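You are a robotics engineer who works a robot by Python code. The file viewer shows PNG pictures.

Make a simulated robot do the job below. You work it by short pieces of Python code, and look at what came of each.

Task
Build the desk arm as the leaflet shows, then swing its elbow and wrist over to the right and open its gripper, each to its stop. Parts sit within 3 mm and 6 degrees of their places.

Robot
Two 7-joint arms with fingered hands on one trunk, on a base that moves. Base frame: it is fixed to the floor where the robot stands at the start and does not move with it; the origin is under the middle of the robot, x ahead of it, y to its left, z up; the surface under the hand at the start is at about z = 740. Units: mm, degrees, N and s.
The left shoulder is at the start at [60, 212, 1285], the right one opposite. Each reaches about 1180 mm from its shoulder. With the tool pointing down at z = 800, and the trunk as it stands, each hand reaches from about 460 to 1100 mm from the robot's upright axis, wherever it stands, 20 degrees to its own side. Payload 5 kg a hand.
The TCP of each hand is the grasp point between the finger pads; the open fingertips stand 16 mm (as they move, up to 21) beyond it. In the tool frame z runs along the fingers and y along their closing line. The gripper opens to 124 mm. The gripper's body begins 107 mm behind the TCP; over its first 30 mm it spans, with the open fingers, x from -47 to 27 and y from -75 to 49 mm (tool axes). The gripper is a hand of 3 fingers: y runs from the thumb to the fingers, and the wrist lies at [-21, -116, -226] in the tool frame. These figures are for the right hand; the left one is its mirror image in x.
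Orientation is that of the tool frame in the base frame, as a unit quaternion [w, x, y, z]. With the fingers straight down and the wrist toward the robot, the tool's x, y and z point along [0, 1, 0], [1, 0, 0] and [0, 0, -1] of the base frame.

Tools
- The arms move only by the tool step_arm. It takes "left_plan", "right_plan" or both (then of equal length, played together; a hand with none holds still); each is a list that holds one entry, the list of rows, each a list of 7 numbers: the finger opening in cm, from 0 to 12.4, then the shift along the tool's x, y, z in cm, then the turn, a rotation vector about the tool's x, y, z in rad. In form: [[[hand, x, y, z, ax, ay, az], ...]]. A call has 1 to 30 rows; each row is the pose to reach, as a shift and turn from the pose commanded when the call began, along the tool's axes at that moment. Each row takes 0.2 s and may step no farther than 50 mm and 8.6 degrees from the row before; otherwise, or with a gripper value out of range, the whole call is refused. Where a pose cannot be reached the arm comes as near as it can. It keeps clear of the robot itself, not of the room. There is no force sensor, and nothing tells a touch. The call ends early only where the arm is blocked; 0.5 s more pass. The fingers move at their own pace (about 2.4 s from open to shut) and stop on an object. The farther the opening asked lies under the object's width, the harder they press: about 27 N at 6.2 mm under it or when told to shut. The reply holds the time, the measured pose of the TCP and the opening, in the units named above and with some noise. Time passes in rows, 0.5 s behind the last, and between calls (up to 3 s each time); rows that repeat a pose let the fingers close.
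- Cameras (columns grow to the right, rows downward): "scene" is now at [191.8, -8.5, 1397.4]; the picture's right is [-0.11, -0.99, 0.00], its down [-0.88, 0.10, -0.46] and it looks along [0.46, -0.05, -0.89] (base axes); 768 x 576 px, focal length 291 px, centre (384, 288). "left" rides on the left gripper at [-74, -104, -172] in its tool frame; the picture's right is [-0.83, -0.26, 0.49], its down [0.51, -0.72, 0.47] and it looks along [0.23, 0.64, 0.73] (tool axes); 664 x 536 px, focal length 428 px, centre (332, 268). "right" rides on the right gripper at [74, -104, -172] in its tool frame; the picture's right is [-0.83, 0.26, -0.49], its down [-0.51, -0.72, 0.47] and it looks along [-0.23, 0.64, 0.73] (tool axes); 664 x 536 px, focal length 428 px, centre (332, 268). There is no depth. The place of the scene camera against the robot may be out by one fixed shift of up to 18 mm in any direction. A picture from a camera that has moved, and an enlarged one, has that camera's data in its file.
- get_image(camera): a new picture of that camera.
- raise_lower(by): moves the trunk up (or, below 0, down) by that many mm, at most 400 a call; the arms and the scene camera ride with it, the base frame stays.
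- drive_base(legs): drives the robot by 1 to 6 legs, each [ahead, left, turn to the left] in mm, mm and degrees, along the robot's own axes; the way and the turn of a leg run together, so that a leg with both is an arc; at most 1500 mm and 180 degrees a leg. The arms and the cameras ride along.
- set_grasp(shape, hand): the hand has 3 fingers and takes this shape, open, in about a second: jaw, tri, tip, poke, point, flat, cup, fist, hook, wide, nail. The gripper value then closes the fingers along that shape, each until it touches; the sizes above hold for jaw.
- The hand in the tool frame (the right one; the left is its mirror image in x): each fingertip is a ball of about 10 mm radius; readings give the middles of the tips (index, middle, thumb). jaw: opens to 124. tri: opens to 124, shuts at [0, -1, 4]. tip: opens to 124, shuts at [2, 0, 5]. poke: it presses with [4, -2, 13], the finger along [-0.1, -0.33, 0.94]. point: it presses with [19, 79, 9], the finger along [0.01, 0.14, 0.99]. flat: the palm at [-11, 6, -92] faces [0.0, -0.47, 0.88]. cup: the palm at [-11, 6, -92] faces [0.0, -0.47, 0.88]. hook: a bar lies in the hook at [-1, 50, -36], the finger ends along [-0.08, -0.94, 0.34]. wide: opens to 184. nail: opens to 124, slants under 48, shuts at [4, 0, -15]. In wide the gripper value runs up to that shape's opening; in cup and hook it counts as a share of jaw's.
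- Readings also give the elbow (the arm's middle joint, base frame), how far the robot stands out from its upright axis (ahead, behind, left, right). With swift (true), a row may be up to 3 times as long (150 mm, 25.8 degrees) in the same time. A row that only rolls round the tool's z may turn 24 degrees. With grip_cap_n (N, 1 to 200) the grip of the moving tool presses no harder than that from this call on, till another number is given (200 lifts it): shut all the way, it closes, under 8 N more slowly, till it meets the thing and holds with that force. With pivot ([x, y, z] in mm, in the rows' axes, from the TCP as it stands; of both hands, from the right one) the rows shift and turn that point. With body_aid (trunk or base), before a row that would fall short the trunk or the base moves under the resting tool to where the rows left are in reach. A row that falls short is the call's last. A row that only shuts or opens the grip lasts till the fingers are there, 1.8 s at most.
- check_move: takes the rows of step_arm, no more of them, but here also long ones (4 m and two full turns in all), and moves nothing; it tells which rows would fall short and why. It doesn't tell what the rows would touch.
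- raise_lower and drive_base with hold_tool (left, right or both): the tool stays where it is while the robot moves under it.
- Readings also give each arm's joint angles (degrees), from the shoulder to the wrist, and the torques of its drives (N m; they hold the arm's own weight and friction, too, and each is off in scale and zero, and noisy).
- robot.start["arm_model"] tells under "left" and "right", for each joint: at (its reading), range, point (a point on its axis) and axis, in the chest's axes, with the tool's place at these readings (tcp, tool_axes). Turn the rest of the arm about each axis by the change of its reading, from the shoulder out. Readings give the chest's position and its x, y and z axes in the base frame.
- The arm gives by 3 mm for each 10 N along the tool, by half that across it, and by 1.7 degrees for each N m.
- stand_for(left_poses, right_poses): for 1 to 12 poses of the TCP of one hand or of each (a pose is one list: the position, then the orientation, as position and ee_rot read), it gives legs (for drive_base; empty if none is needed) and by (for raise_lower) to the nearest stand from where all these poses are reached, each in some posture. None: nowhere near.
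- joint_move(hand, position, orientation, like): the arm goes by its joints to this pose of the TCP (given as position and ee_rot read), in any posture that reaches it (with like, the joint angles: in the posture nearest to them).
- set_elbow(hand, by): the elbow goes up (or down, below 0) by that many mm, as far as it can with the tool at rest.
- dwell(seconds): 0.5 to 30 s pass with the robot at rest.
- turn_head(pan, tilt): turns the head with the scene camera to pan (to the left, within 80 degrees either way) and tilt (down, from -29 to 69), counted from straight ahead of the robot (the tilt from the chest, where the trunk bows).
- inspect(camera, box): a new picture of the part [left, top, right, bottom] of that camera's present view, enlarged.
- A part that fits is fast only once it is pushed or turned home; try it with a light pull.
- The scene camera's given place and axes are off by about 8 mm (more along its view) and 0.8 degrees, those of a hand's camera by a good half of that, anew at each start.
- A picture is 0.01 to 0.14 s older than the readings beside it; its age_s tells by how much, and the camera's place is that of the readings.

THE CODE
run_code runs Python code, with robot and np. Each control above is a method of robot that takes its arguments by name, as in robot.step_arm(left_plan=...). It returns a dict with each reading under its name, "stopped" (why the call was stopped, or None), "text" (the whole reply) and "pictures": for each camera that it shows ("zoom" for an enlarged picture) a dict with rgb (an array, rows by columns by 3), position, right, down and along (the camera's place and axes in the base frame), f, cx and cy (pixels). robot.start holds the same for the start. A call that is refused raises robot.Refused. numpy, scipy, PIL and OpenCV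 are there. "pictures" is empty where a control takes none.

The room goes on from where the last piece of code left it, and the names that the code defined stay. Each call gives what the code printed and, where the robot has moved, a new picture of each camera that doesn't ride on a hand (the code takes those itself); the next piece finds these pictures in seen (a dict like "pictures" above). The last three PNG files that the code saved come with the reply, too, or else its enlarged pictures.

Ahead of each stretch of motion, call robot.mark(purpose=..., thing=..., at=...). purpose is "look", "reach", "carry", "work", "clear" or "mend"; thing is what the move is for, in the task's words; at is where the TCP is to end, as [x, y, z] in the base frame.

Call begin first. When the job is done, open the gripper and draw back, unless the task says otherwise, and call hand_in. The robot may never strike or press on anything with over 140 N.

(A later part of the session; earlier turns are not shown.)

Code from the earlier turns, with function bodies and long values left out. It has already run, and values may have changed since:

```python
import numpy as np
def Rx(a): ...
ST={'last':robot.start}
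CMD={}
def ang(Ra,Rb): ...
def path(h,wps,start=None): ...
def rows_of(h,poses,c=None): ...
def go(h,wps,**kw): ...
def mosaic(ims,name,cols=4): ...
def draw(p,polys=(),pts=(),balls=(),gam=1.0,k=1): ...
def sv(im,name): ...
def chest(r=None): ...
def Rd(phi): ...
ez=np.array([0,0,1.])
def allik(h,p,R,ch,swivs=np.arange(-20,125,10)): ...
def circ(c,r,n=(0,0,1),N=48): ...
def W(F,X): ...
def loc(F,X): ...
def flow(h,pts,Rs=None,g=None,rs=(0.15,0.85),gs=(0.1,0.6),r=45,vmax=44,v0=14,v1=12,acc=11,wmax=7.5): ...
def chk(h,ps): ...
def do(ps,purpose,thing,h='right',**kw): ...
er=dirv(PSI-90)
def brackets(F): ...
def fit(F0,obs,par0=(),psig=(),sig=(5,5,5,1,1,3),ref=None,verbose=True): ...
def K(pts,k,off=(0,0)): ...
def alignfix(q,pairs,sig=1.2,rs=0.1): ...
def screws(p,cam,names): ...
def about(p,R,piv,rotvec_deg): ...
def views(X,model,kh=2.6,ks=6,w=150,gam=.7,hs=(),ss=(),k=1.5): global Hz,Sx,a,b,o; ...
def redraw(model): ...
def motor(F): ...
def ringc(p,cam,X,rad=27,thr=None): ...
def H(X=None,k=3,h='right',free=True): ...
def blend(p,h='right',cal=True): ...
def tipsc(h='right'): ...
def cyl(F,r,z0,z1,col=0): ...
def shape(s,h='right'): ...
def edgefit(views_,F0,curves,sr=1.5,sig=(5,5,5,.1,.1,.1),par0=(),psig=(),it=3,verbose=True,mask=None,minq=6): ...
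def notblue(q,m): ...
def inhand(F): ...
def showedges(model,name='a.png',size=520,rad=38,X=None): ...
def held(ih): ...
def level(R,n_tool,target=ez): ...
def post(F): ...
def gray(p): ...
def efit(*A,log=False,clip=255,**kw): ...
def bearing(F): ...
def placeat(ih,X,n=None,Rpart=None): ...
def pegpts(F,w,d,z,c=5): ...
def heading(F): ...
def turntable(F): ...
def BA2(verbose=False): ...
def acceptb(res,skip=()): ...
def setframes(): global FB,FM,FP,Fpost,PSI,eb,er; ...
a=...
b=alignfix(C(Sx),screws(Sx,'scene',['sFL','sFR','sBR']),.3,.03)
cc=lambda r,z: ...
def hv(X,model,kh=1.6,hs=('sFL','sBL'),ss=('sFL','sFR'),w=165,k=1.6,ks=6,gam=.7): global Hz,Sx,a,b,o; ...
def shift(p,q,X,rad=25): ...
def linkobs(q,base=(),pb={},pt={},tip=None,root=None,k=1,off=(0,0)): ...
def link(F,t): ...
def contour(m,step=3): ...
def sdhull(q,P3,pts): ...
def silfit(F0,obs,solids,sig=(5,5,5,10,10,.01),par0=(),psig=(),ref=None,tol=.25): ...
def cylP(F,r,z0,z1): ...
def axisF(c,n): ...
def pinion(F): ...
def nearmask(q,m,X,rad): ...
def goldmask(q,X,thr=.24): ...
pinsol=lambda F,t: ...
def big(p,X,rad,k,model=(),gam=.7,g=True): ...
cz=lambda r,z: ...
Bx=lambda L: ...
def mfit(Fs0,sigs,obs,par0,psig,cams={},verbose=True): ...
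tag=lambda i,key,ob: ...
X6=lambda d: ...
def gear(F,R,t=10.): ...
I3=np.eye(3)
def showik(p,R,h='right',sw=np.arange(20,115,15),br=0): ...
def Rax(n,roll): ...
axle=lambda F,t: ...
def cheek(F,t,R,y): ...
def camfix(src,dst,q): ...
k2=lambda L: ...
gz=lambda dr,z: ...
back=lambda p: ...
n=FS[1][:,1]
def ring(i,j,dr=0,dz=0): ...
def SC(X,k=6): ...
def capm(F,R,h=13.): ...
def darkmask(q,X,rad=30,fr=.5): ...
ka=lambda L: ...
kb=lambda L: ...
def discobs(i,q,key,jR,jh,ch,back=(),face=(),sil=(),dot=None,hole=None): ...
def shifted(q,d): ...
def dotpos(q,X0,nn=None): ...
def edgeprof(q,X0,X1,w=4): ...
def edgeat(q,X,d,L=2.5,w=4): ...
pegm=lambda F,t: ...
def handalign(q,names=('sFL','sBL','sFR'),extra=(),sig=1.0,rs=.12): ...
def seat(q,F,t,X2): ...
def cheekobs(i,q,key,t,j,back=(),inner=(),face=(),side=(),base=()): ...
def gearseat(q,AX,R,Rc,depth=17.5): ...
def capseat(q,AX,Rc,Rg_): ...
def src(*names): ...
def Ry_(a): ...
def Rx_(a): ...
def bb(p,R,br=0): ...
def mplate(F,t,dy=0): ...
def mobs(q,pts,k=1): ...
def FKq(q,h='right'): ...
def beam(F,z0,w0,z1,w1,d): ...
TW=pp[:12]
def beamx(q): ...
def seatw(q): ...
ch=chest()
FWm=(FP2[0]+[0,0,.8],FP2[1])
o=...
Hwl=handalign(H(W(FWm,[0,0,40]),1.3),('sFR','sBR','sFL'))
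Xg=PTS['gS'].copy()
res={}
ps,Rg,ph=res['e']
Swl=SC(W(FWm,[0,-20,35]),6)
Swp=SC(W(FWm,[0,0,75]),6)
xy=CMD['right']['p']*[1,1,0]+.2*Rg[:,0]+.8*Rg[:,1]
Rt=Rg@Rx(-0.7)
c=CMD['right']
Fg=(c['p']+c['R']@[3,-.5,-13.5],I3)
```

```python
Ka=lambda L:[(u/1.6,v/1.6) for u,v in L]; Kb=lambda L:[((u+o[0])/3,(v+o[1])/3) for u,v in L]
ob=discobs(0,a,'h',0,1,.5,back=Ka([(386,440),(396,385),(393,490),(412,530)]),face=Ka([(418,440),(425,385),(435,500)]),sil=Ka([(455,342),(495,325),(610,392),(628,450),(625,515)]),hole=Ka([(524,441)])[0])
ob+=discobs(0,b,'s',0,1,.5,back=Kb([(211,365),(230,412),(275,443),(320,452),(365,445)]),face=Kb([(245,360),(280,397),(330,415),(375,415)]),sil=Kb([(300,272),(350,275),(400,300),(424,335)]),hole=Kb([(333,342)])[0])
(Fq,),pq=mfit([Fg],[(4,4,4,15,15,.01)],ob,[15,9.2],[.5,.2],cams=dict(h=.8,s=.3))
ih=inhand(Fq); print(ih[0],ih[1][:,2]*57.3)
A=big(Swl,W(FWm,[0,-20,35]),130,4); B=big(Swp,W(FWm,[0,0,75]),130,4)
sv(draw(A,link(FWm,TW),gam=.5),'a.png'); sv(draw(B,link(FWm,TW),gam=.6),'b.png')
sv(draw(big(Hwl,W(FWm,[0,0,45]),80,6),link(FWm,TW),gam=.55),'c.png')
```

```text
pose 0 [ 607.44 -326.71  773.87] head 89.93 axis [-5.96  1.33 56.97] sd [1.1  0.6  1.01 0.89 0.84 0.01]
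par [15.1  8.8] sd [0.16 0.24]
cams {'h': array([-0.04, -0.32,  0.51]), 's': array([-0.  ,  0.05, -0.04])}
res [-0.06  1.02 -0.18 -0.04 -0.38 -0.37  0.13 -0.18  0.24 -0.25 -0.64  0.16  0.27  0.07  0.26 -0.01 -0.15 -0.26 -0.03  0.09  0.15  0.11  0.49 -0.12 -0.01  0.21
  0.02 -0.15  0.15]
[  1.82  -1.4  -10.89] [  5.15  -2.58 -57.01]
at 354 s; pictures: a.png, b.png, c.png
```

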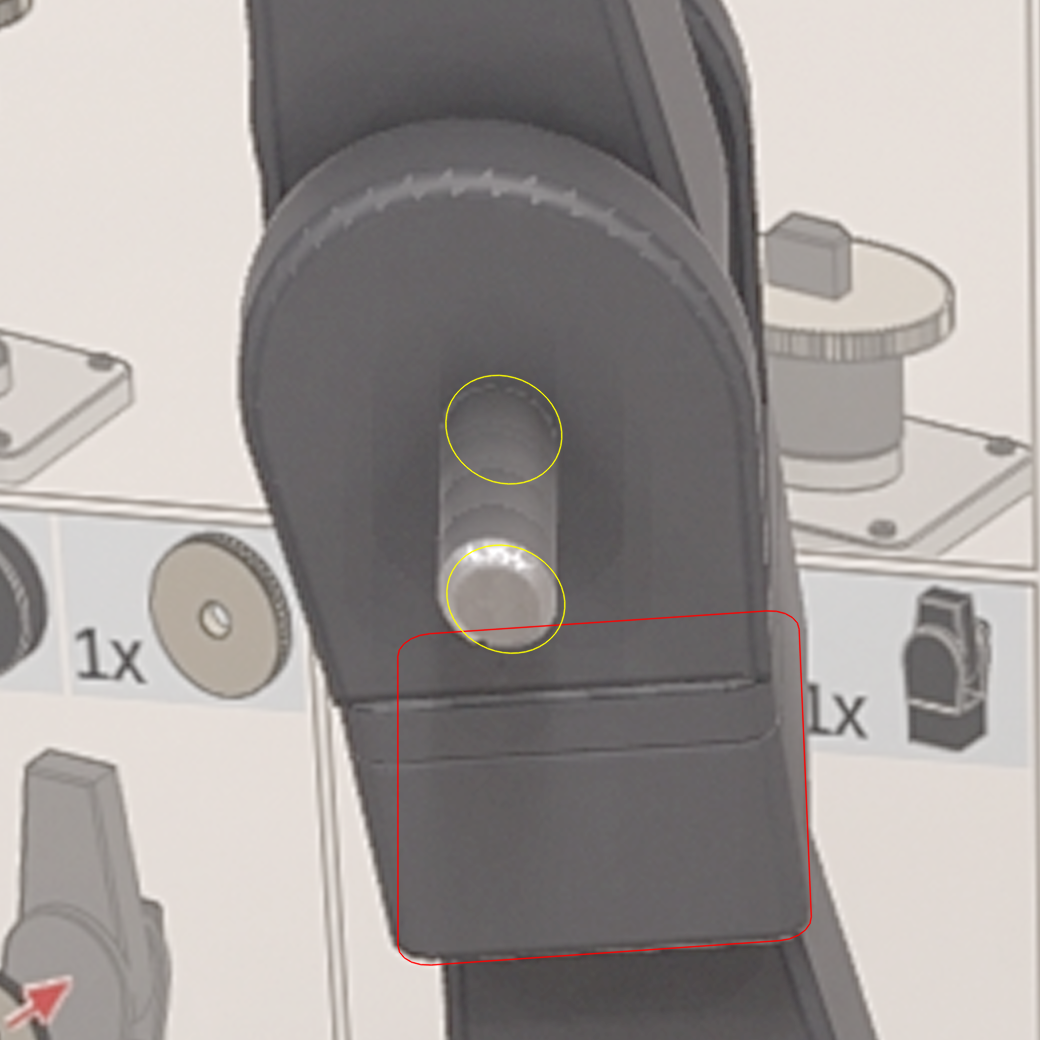

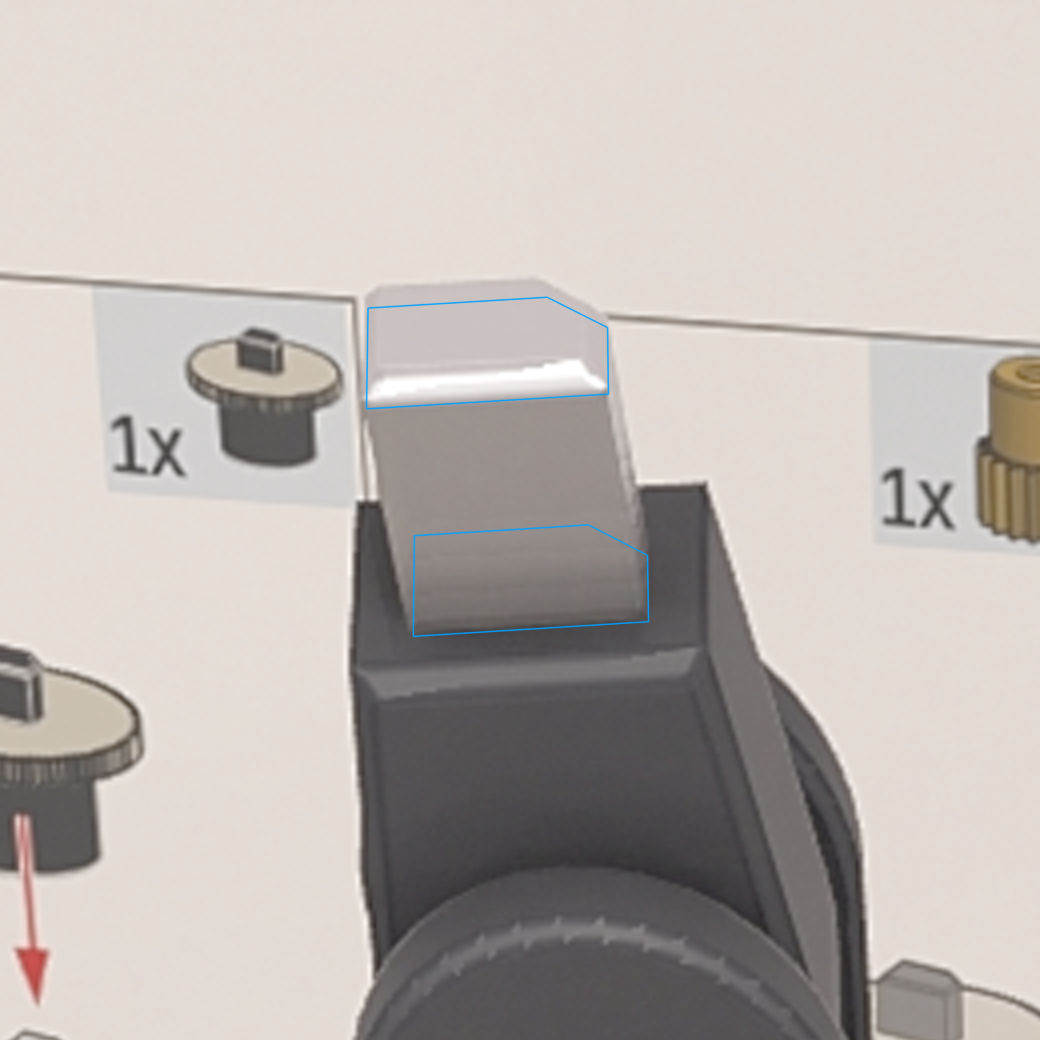

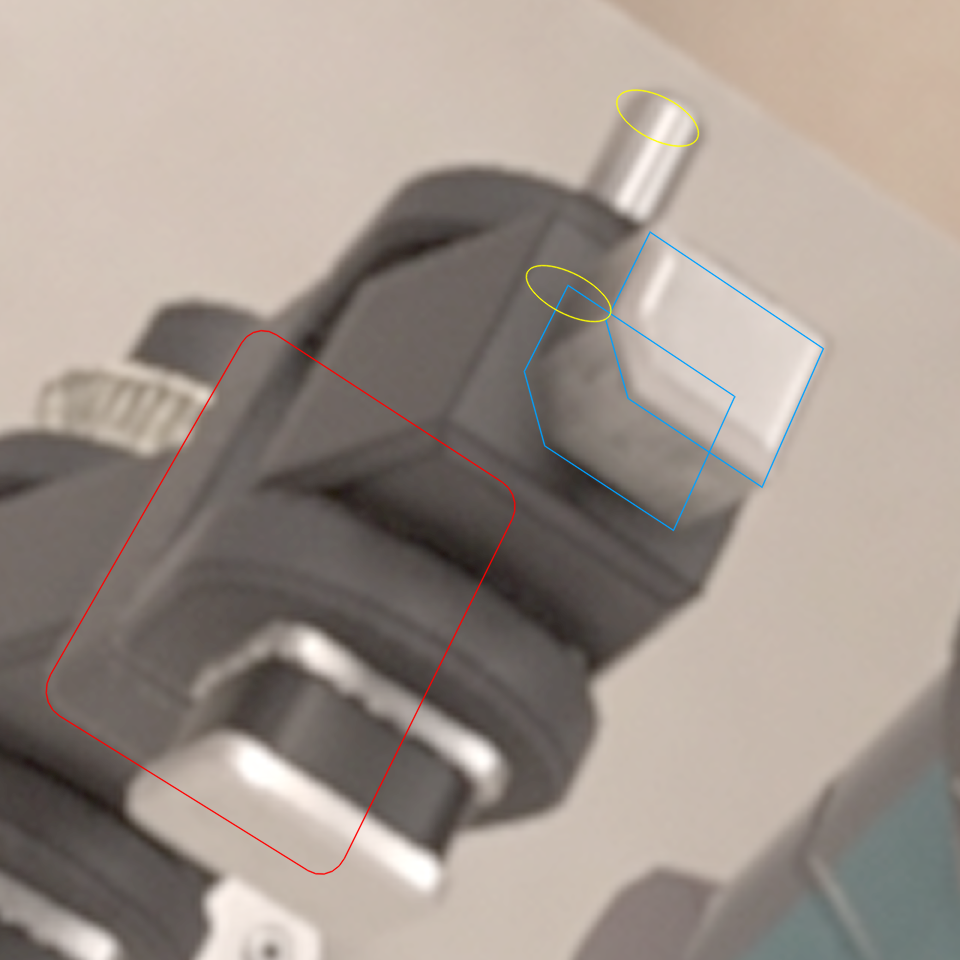

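```python
FWm=(FWm[0]-.4*er+.4*ez,FWm[1]); AXW=W(FWm,[0,-37.8,TW[2]]); print(AXW)
c=CMD['right']; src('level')
R1=level(Rax(n,62),ih[1][:,2],-n); p1=AXW-(7+9.2)*n-R1@ih[0]; print(p1,ang(R1,Rax(n,62)))
ch=chest()
ps=flow('right',[np.r_[c['p'][:2],880],[470,-60,1040],p1-28*n+65*er+[0,0,8],p1-22*n,p1],Rs=[R1],rs=(.14,.97),r=50,v0=10,v1=7,vmax=38,acc=7,wmax=6.5)
for p,R,g in ps[::2]:
    s=allik('right',p,R,ch,[100]); print(np.round(p),'wrist',np.round(p+R@[-21,-116,-226]),'index',np.round(loc((AXW,FWm[1]),p+R@[4,40,-20])),'gear',np.round(loc((AXW,FWm[1]),p+R@ih[0])),[np.round(o[1]).astype(int).tolist() for o in s if o[1][5]<0 and o[1][0]>0])
print(len(ps)); chk('right',ps)
```

```text
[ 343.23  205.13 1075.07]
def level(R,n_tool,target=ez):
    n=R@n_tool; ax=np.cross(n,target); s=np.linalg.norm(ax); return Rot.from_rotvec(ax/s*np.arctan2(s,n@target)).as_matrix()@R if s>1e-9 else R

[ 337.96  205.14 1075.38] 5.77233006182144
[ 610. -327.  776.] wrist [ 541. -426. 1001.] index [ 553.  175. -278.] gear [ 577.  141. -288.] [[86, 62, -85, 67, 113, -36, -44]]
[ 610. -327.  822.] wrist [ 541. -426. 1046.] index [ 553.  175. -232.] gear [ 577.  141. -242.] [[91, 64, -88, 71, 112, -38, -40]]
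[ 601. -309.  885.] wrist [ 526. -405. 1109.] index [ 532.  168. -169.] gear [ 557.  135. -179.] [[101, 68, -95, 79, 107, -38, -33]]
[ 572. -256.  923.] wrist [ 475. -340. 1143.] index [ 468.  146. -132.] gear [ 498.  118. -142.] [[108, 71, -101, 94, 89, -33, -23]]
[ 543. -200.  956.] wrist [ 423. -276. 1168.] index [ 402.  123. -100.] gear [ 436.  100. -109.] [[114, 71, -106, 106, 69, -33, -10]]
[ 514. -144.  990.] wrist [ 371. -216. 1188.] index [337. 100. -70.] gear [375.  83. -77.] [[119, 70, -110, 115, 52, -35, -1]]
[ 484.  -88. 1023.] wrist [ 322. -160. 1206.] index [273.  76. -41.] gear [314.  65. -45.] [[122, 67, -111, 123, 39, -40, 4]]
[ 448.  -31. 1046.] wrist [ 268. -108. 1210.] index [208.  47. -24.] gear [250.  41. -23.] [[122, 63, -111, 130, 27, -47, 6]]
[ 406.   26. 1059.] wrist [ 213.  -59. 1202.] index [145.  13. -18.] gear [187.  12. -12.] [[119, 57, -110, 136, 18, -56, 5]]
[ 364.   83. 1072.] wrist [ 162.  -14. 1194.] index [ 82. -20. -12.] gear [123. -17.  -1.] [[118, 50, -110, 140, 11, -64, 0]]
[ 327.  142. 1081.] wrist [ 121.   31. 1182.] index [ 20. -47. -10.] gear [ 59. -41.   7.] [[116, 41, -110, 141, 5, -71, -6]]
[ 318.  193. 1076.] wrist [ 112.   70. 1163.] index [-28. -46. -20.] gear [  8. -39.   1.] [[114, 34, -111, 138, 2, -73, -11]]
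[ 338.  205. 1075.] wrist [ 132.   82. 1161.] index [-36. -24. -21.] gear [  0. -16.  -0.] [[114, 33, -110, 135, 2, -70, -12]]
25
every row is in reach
at 354 s; pictures: scene
```

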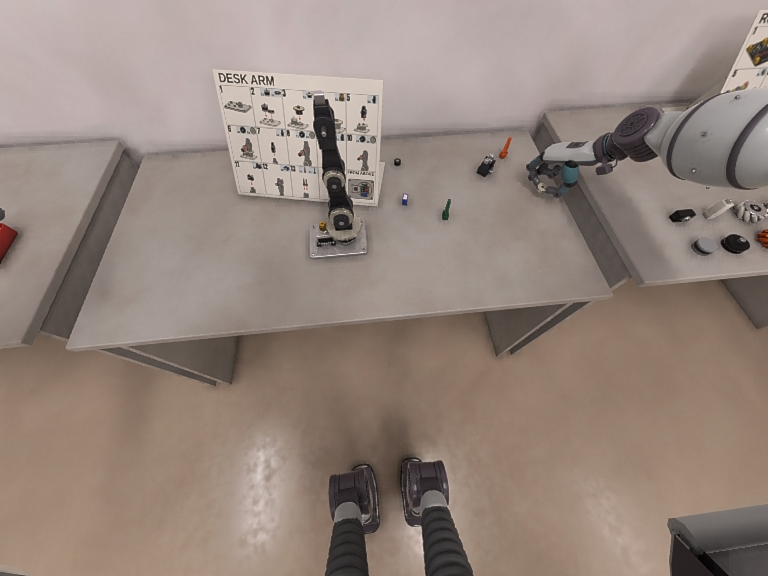

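```python
do(ps,'carry','small gear'); print(ST['last']['right_fingertips'])
Fg=held(ih); TWa=TW.copy(); TWa[3]=37.8
md=gear(Fg,15,9.2)+axle(FWm,TWa)+link(FWm,TW)[:1]+[(cheek(FWm,TW,17.5,18.5),1),(cheek(FWm,TW,17.5,-18.5),1)]
hv(Fg[0]+14*n,md,kh=2.2,hs=(),ss=(),w=150,gam=.6)
Xm=AXW+3*n; A=big(a,Xm,160,3.2); B=big(b,Xm,125,4)
sv(draw(A,[],gam=.5),'a.png'); sv(draw(B,[],gam=.6),'b.png'); sv(draw(A,md,gam=.5),'c.png')
```

```text
every row is in reach
right tcp [ 337.56  206.32 1076.56] err [-0.4   1.18  1.18] (read [1.04 0.86 1.82] ) aerr [0.01 0.13 0.17] w 21.4 q [ 120.   31. -117.  135.    2.  -70.   -6.]
[[5.0, 20.0, -14.2], [-13.3, -3.2, -71.1], [2.5, -23.2, -16.2]]
at 359 s; pictures: scene, a.png, b.png, c.png
```

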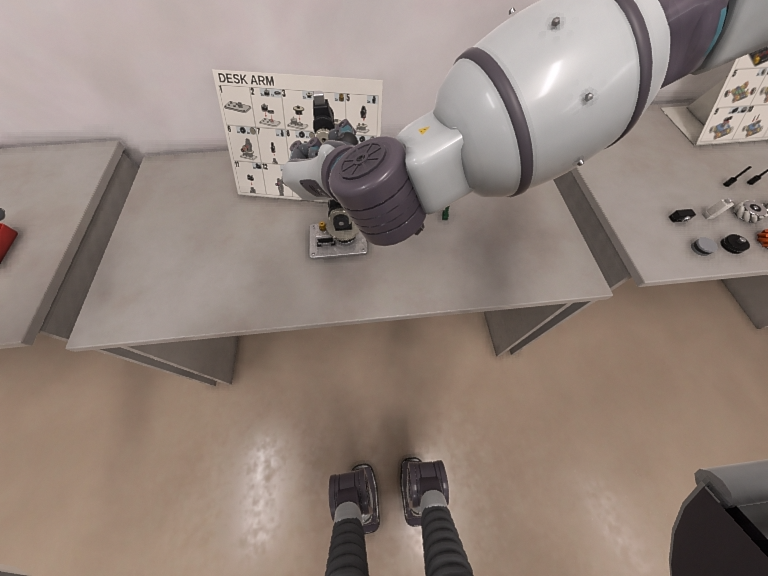

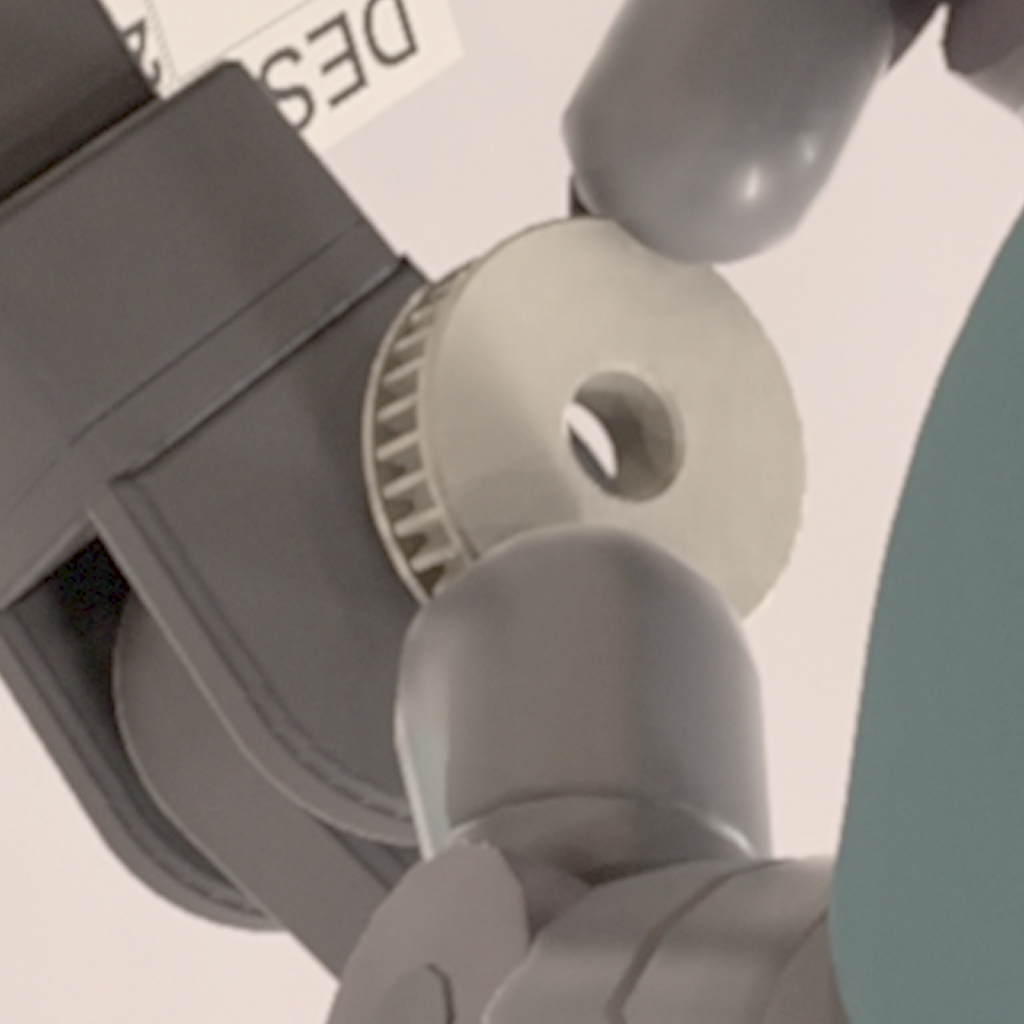

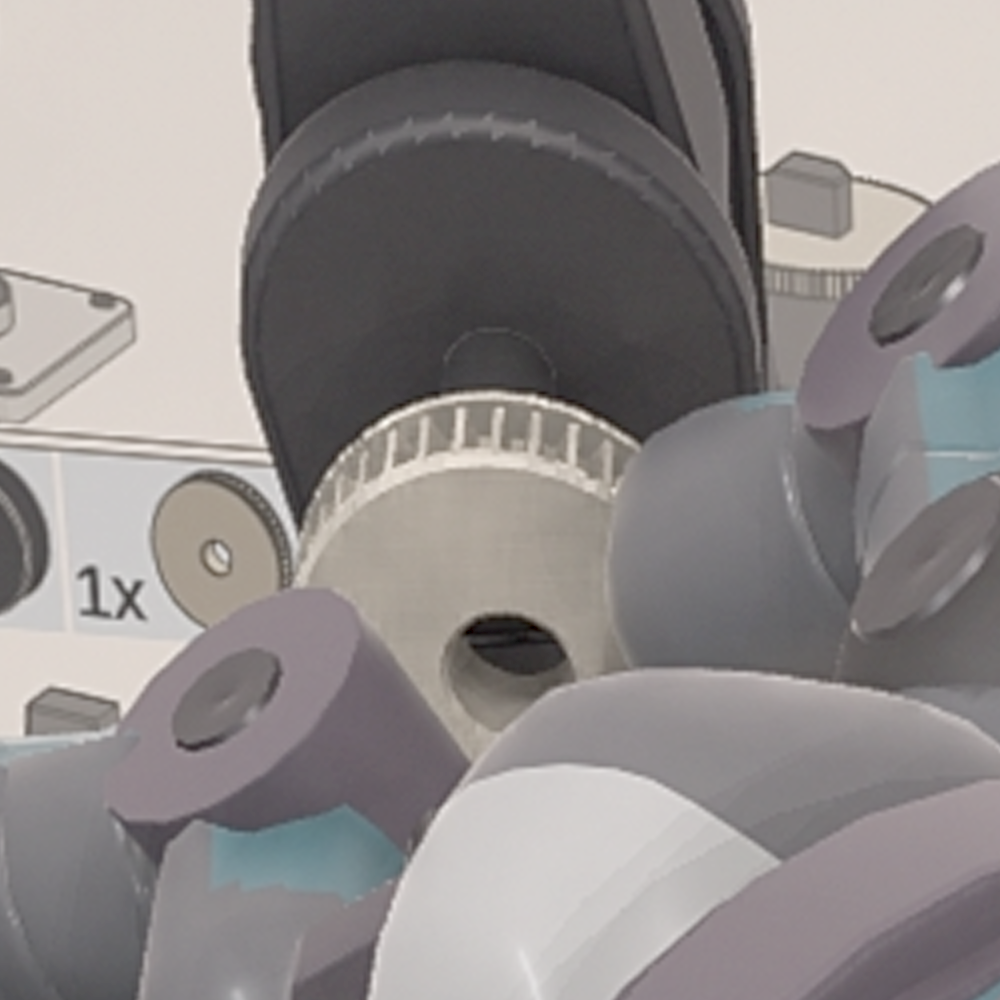

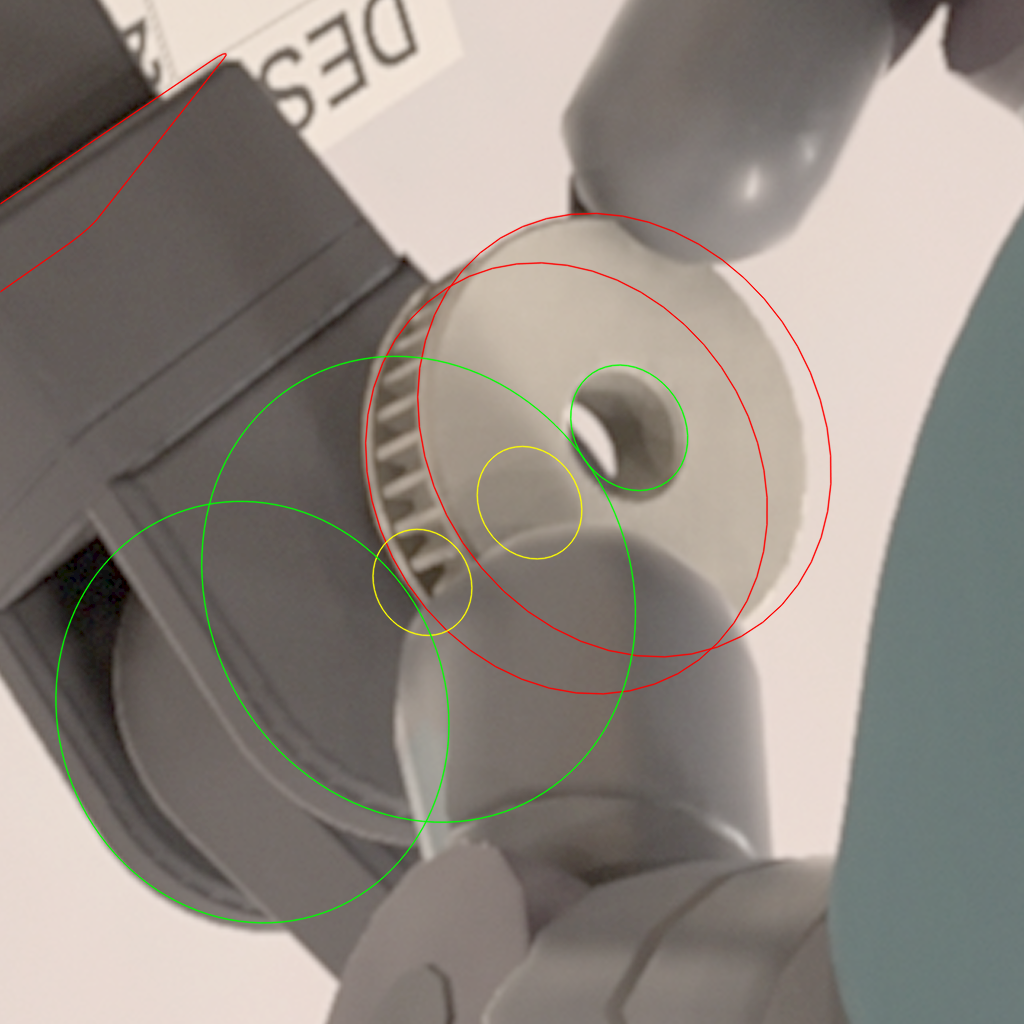

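```python
ob=cheekobs(0,A,'h',TW,2,back=[(100,838),(150,893),(210,923),(265,929)],inner=[(245,755),(290,802),(350,833),(400,842)],face=[(270,715),(310,765),(360,797),(400,808)],base=[(30,186),(100,138),(200,75)])
ob+=cheekobs(0,B,'s',TW,2,inner=[(290,145),(360,88),(440,63),(500,61),(590,85),(670,145)],face=[(270,260),(320,190),(400,145),(480,135),(570,155),(660,215),(720,300)],side=[(241,320),(756,370)])
ob+=discobs(1,A,'h',0,1,.5,back=[(430,285),(385,340),(362,430),(372,500),(398,562),(420,598)],face=[(470,275),(437,335),(424,410),(440,490),(470,550)],sil=[(520,232),(570,216),(740,292),(785,375),(805,470),(792,555),(755,612)],hole=(625,435))
ob+=discobs(1,B,'s',0,1,.5,back=[(320,485),(370,428),(430,398),(490,390),(560,402),(620,435)],face=[(330,540),(385,490),(450,467),(500,466),(560,480),(610,505)],hole=(509,672))
hb=lambda F,p:circ(W(F,[0,0,-p[1]+.5]),4.25,F[1][:,2],60)
ob+=[(1,A,hb,[(574,402),(600,422),(617,460)],'h'),(1,B,hb,[(472,650),(520,672),(558,672)],'s')]
ob+=[(0,B,lambda F,p:circ(W(F,[0,-p[4],TW[2]]),4,F[1][:,1],60),[(450,355),(490,327),(535,338),(553,365)],'s')]
(FLq,Fq),pq=mfit([FWm,Fg],[(.3,.3,.3,.1,.1,.2),(4,4,4,12,12,.01)],ob,[15,9.2,17.8,12.5,19.2],[.4,.2,.5,.7,.7],cams=dict(h=1.2,s=.1))
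FAX=(W(FLq,[0,-37.8,TW[2]]),FWm[1]); print('axle',FAX[0]-AXW)
print('front',loc(FAX,Fq[0]),'lead face',loc(FAX,W(Fq,[0,0,-pq[1]])),'axis',FWm[1].T@-Fq[1][:,2]*57.3); print(inhand(Fq)[0],inhand(Fq)[1][:,2]*57.3)
sv(draw(A,gear(Fq,*pq[:2]),gam=.5),'a.png'); sv(draw(B,gear(Fq,*pq[:2])+axle(FLq,TWa),gam=.6),'b.png')
```

```text
pose 0 [ 379.96  213.47 1033.45] head 12.7 axis [ 0.07 -0.02 57.3 ] sd [0.15 0.29 0.24 0.1  0.1  0.19]
pose 1 [ 328.65  201.58 1074.62] head 123.11 axis [-55.6  -12.15   6.62] sd [0.14 0.3  0.49 0.77 0.79 0.01]
par [14.88  8.97 17.96 13.25 19.73] sd [0.09 0.23 0.14 0.33 0.3 ]
cams {'h': array([ 0.51,  0.19, -0.36]), 's': array([ 0.  , -0.  ,  0.01])}
res [ 0.16 -0.14 -0.17  0.03  0.43  0.1   0.1   0.27 -0.22 -0.68 -0.69 -0.38  0.03  0.07 -0.27  0.26  0.1  -0.09 -0.28 -0.38  0.07 -0.05 -0.06 -0.1  -0.08  0.04
  0.28  0.32  0.18  0.18  0.02  0.05  0.05 -0.15 -0.28 -0.19  0.09  0.1   0.22  0.07 -0.01 -0.05  0.09  0.05 -0.26 -0.15  0.01 -0.06 -0.2  -0.21 -0.13  0.02
  0.17  0.24  0.26  0.01 -0.11  0.    0.05 -0.02 -0.12 -0.16  0.02  0.4   0.15  0.22  0.31 -0.18  0.02  0.93  0.54  0.91  0.47  0.35]
axle [-0.1   0.01 -0.09]
front [  0.28 -14.91  -0.38] lead face [ 0.34 -6.   -1.41] axis [ 0.38 56.92 -6.55]
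[ 2.2  -1.31 -9.66] [ -1.03  -5.22 -57.05]
at 359 s; pictures: a.png, b.png
```

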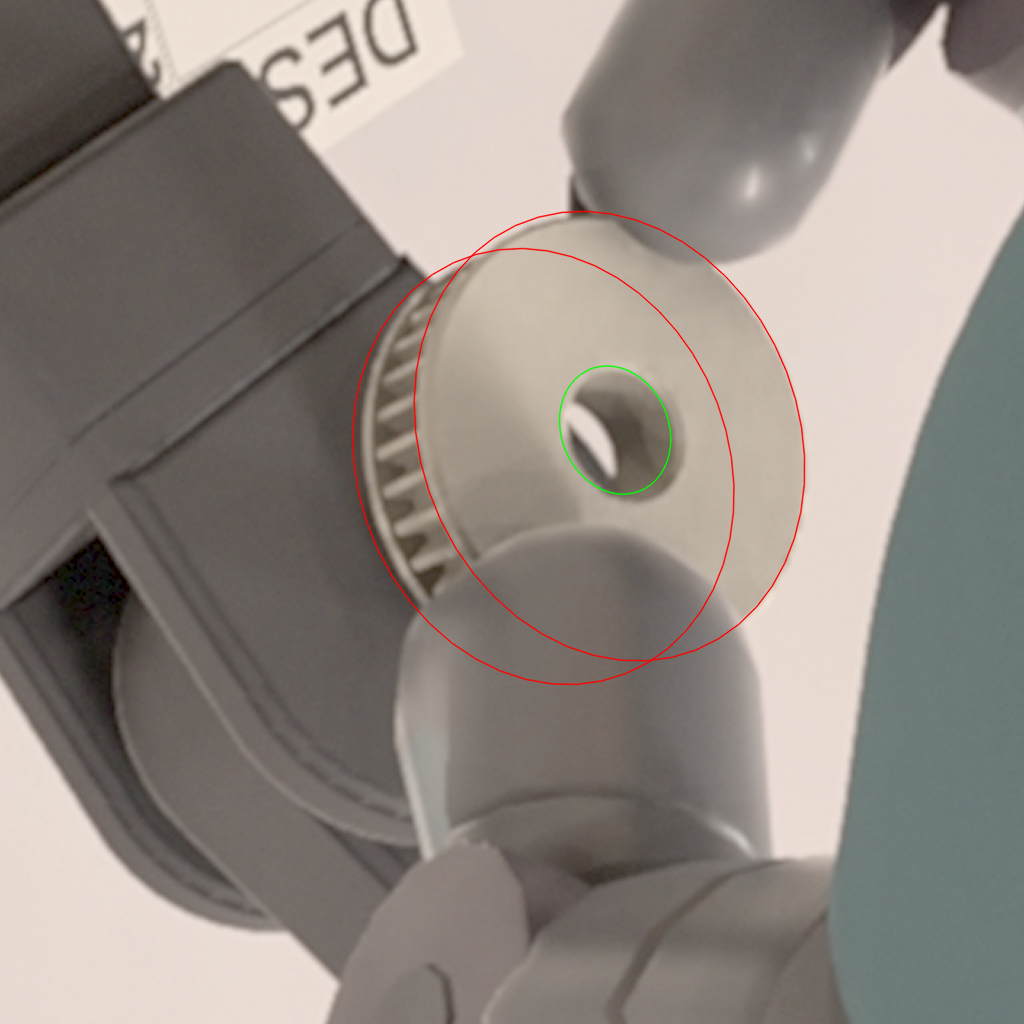

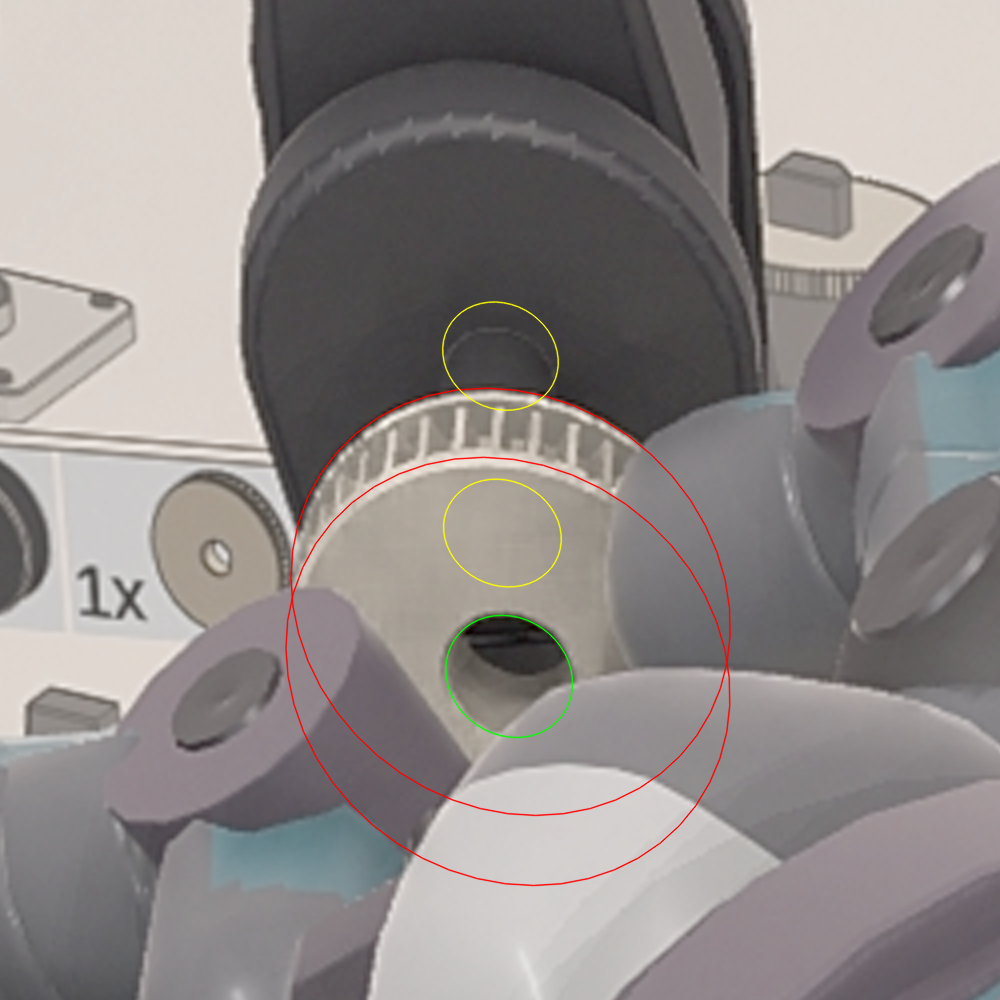

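```python
ih=inhand(Fq); ihl=inhand((W(Fq,[0,0,-pq[1]]),Fq[1])); AXg=FAX[0].copy(); GS=pq[:2].copy()
pa,Ra=placeat(ihl,AXg-2.5*n,n=-n); print(pa,ang(Ra,CMD['right']['R']))
do(path('right',[dict(p=pa,R=Ra,n=3),dict(p=pa+6.5*n,v=2.2)]),'carry','small gear')
Fg=held(ih)
hv(Fg[0]+10*n,gear(Fg,*GS)+axle(FWm,TWa),kh=2.2,hs=(),ss=(),w=130); print(ST['last']['right_fingertips'])
```

```text
[ 341.07  206.19 1076.88] 6.728635131142706
every row is in reach
right tcp [ 348.1   210.54 1078.91] err [0.69 2.9  2.03] (read [ 1.39  0.76 -0.88] ) aerr [0.02 0.15 0.13] w 21.4 q [ 118.   31. -119.  133.   -7.  -72.   -6.]
[[5.0, 20.0, -14.2], [-13.3, -3.2, -71.1], [2.5, -23.2, -16.2]]
at 361 s; pictures: scene, a.png, b.png
```

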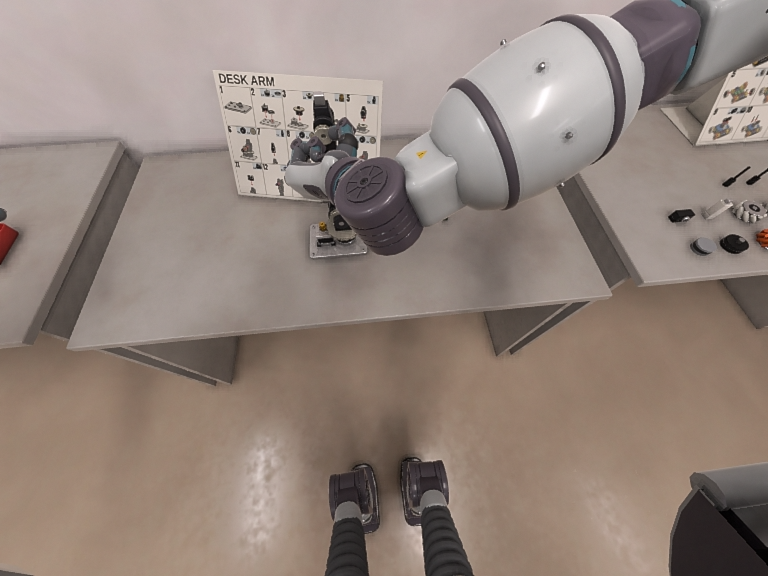

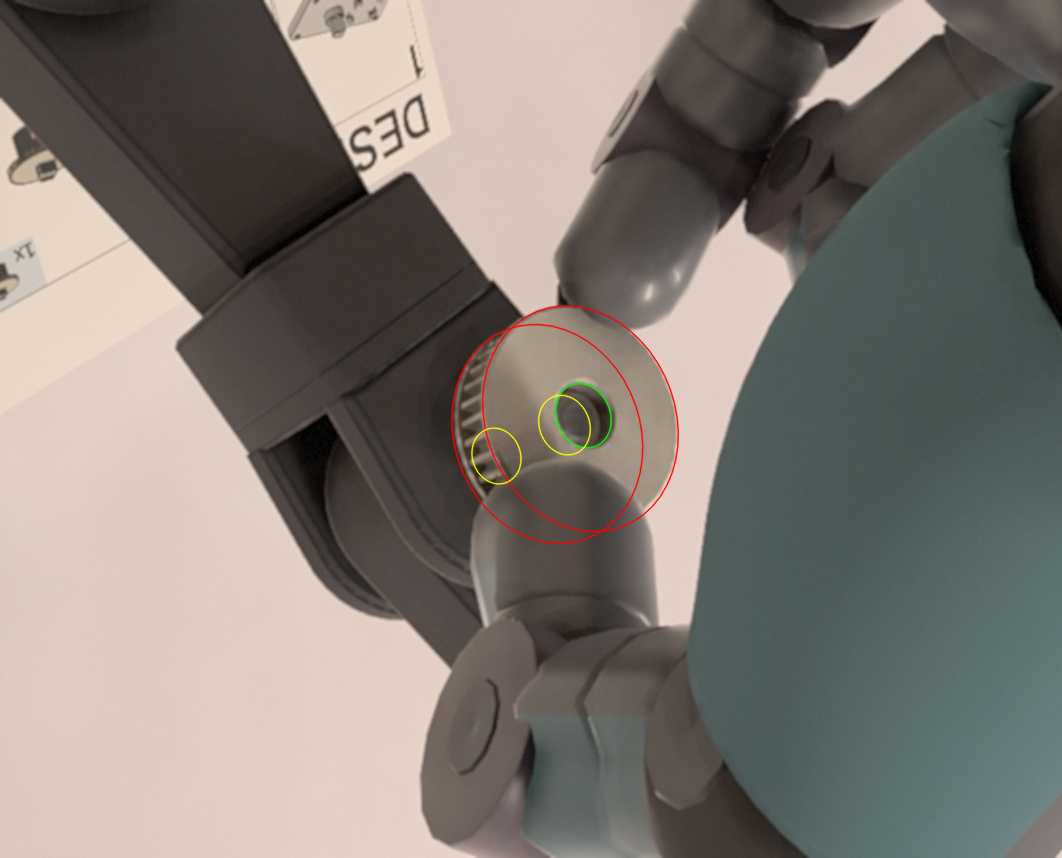

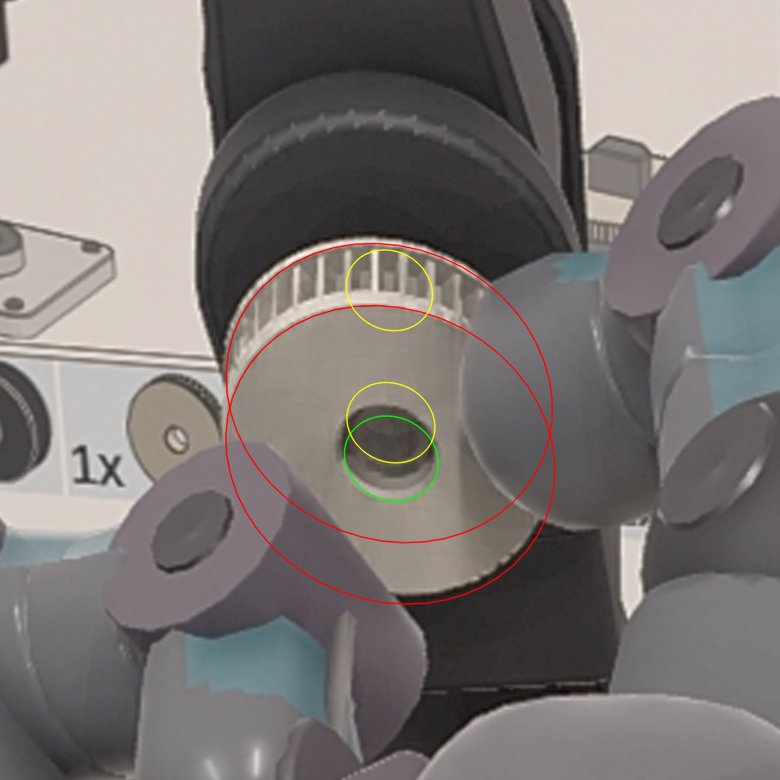

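```python
p0=CMD['right']['p'].copy(); Xv=AXg+10*n
S0=SC(Xv); print('cheek',edgeat(S0,AXg+24.6*n+17.9*ez,n,2,5))
do(path('right',[dict(p=p0+15.5*n,v=4)]),'carry','small gear'); Sa=SC(Xv); print(gearseat(Sa,AXg,14.9,17.9),ST['last']['right_fingertips'])
do(path('right',[dict(p=p0+20.5*n,v=2.5)]),'work','small gear'); Sb=SC(Xv); print(gearseat(Sb,AXg,14.9,17.9),ST['last']['right_fingertips'])
mosaic([draw(big(q,Xv,110,2.6),[],gam=.6) for q in (S0,Sa,Sb)],'a.png')
```

```text
cheek 0.09
every row is in reach
right tcp [ 360.11  213.37 1079.21] err [-2.4   2.27  2.31] (read [-2.82  1.4  -0.4 ] ) aerr [0.07 0.09 0.19] w 21.2 q [ 120.   31. -119.  132.   -7.  -70.   -5.]
('gear', np.float64(14.9), 'cheek', np.float64(-1.71), 'rel', np.float64(16.61)) [[5.2, 20.0, -14.4], [-13.3, -3.2, -71.1], [2.5, -23.2, -16.2]]
every row is in reach
right tcp [ 360.82  211.85 1078.  ] err [-6.57 -0.36  1.09] (read [-6.49  0.39  0.49] ) aerr [0.05 0.04 0.15] w 21.6 q [ 119.   31. -119.  132.   -7.  -70.   -5.]
('gear', np.float64(18.39), 'cheek', np.float64(1.19), 'rel', np.float64(17.2)) [[4.4, 19.0, -14.3], [-13.3, -3.2, -71.1], [2.5, -23.2, -16.2]]
at 363 s; pictures: scene, a.png
```

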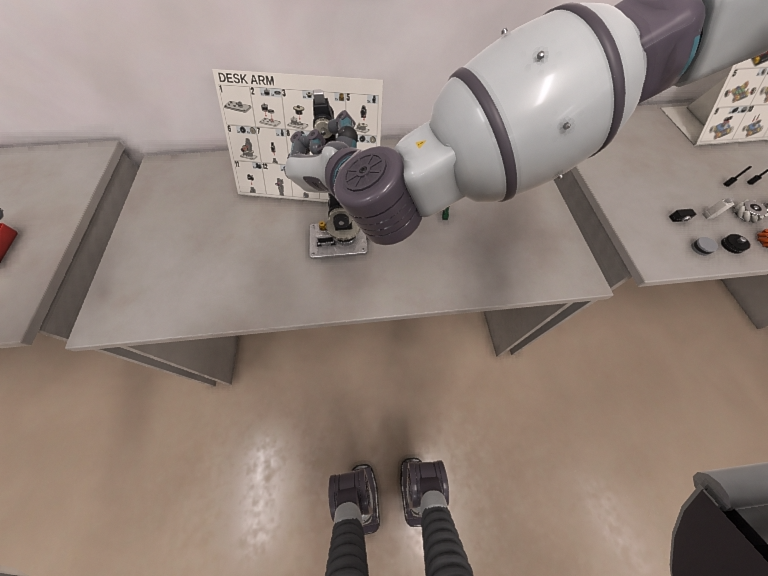

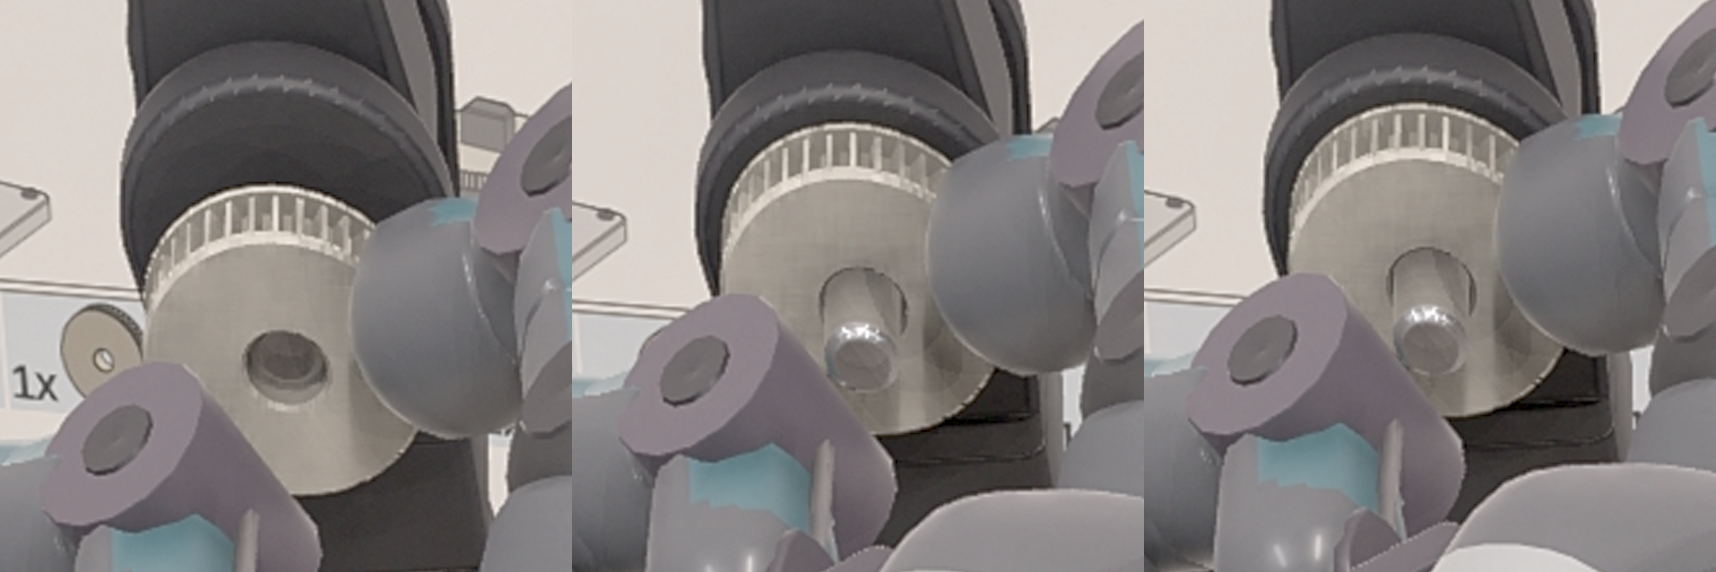

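```python
do(path('right',[dict(p=p0+10*n,v=4)]),'work','small gear'); Sc=SC(Xv); print(gearseat(Sc,AXg,14.9,17.9),ST['last']['right_fingertips'])
print([q['position'] for q in (S0,Sa,Sb,Sc)])
mosaic([draw(big(q,Xv,110,2.6),[],gam=.6) for q in (Sa,Sb,Sc)],'a.png')
```

```text
every row is in reach
right tcp [ 358.63  211.69 1077.83] err [1.48 1.82 0.93] (read [ 1.34  0.73 -0.5 ] ) aerr [-0.02  0.08  0.07] w 20.7 q [ 119.   31. -119.  132.   -7.  -70.   -5.]
('gear', np.float64(16.31), 'cheek', np.float64(-0.67), 'rel', np.float64(16.98)) [[4.8, 18.6, -13.4], [-13.3, -3.2, -71.1], [2.5, -23.2, -16.2]]
[array([ -93.67,   51.37, 1386.49]), array([ -92.96,   51.48, 1382.49]), array([ -94.16,   51.28, 1383.49]), array([ -91.58,   51.97, 1383.19])]
at 364 s; pictures: scene, a.png
```

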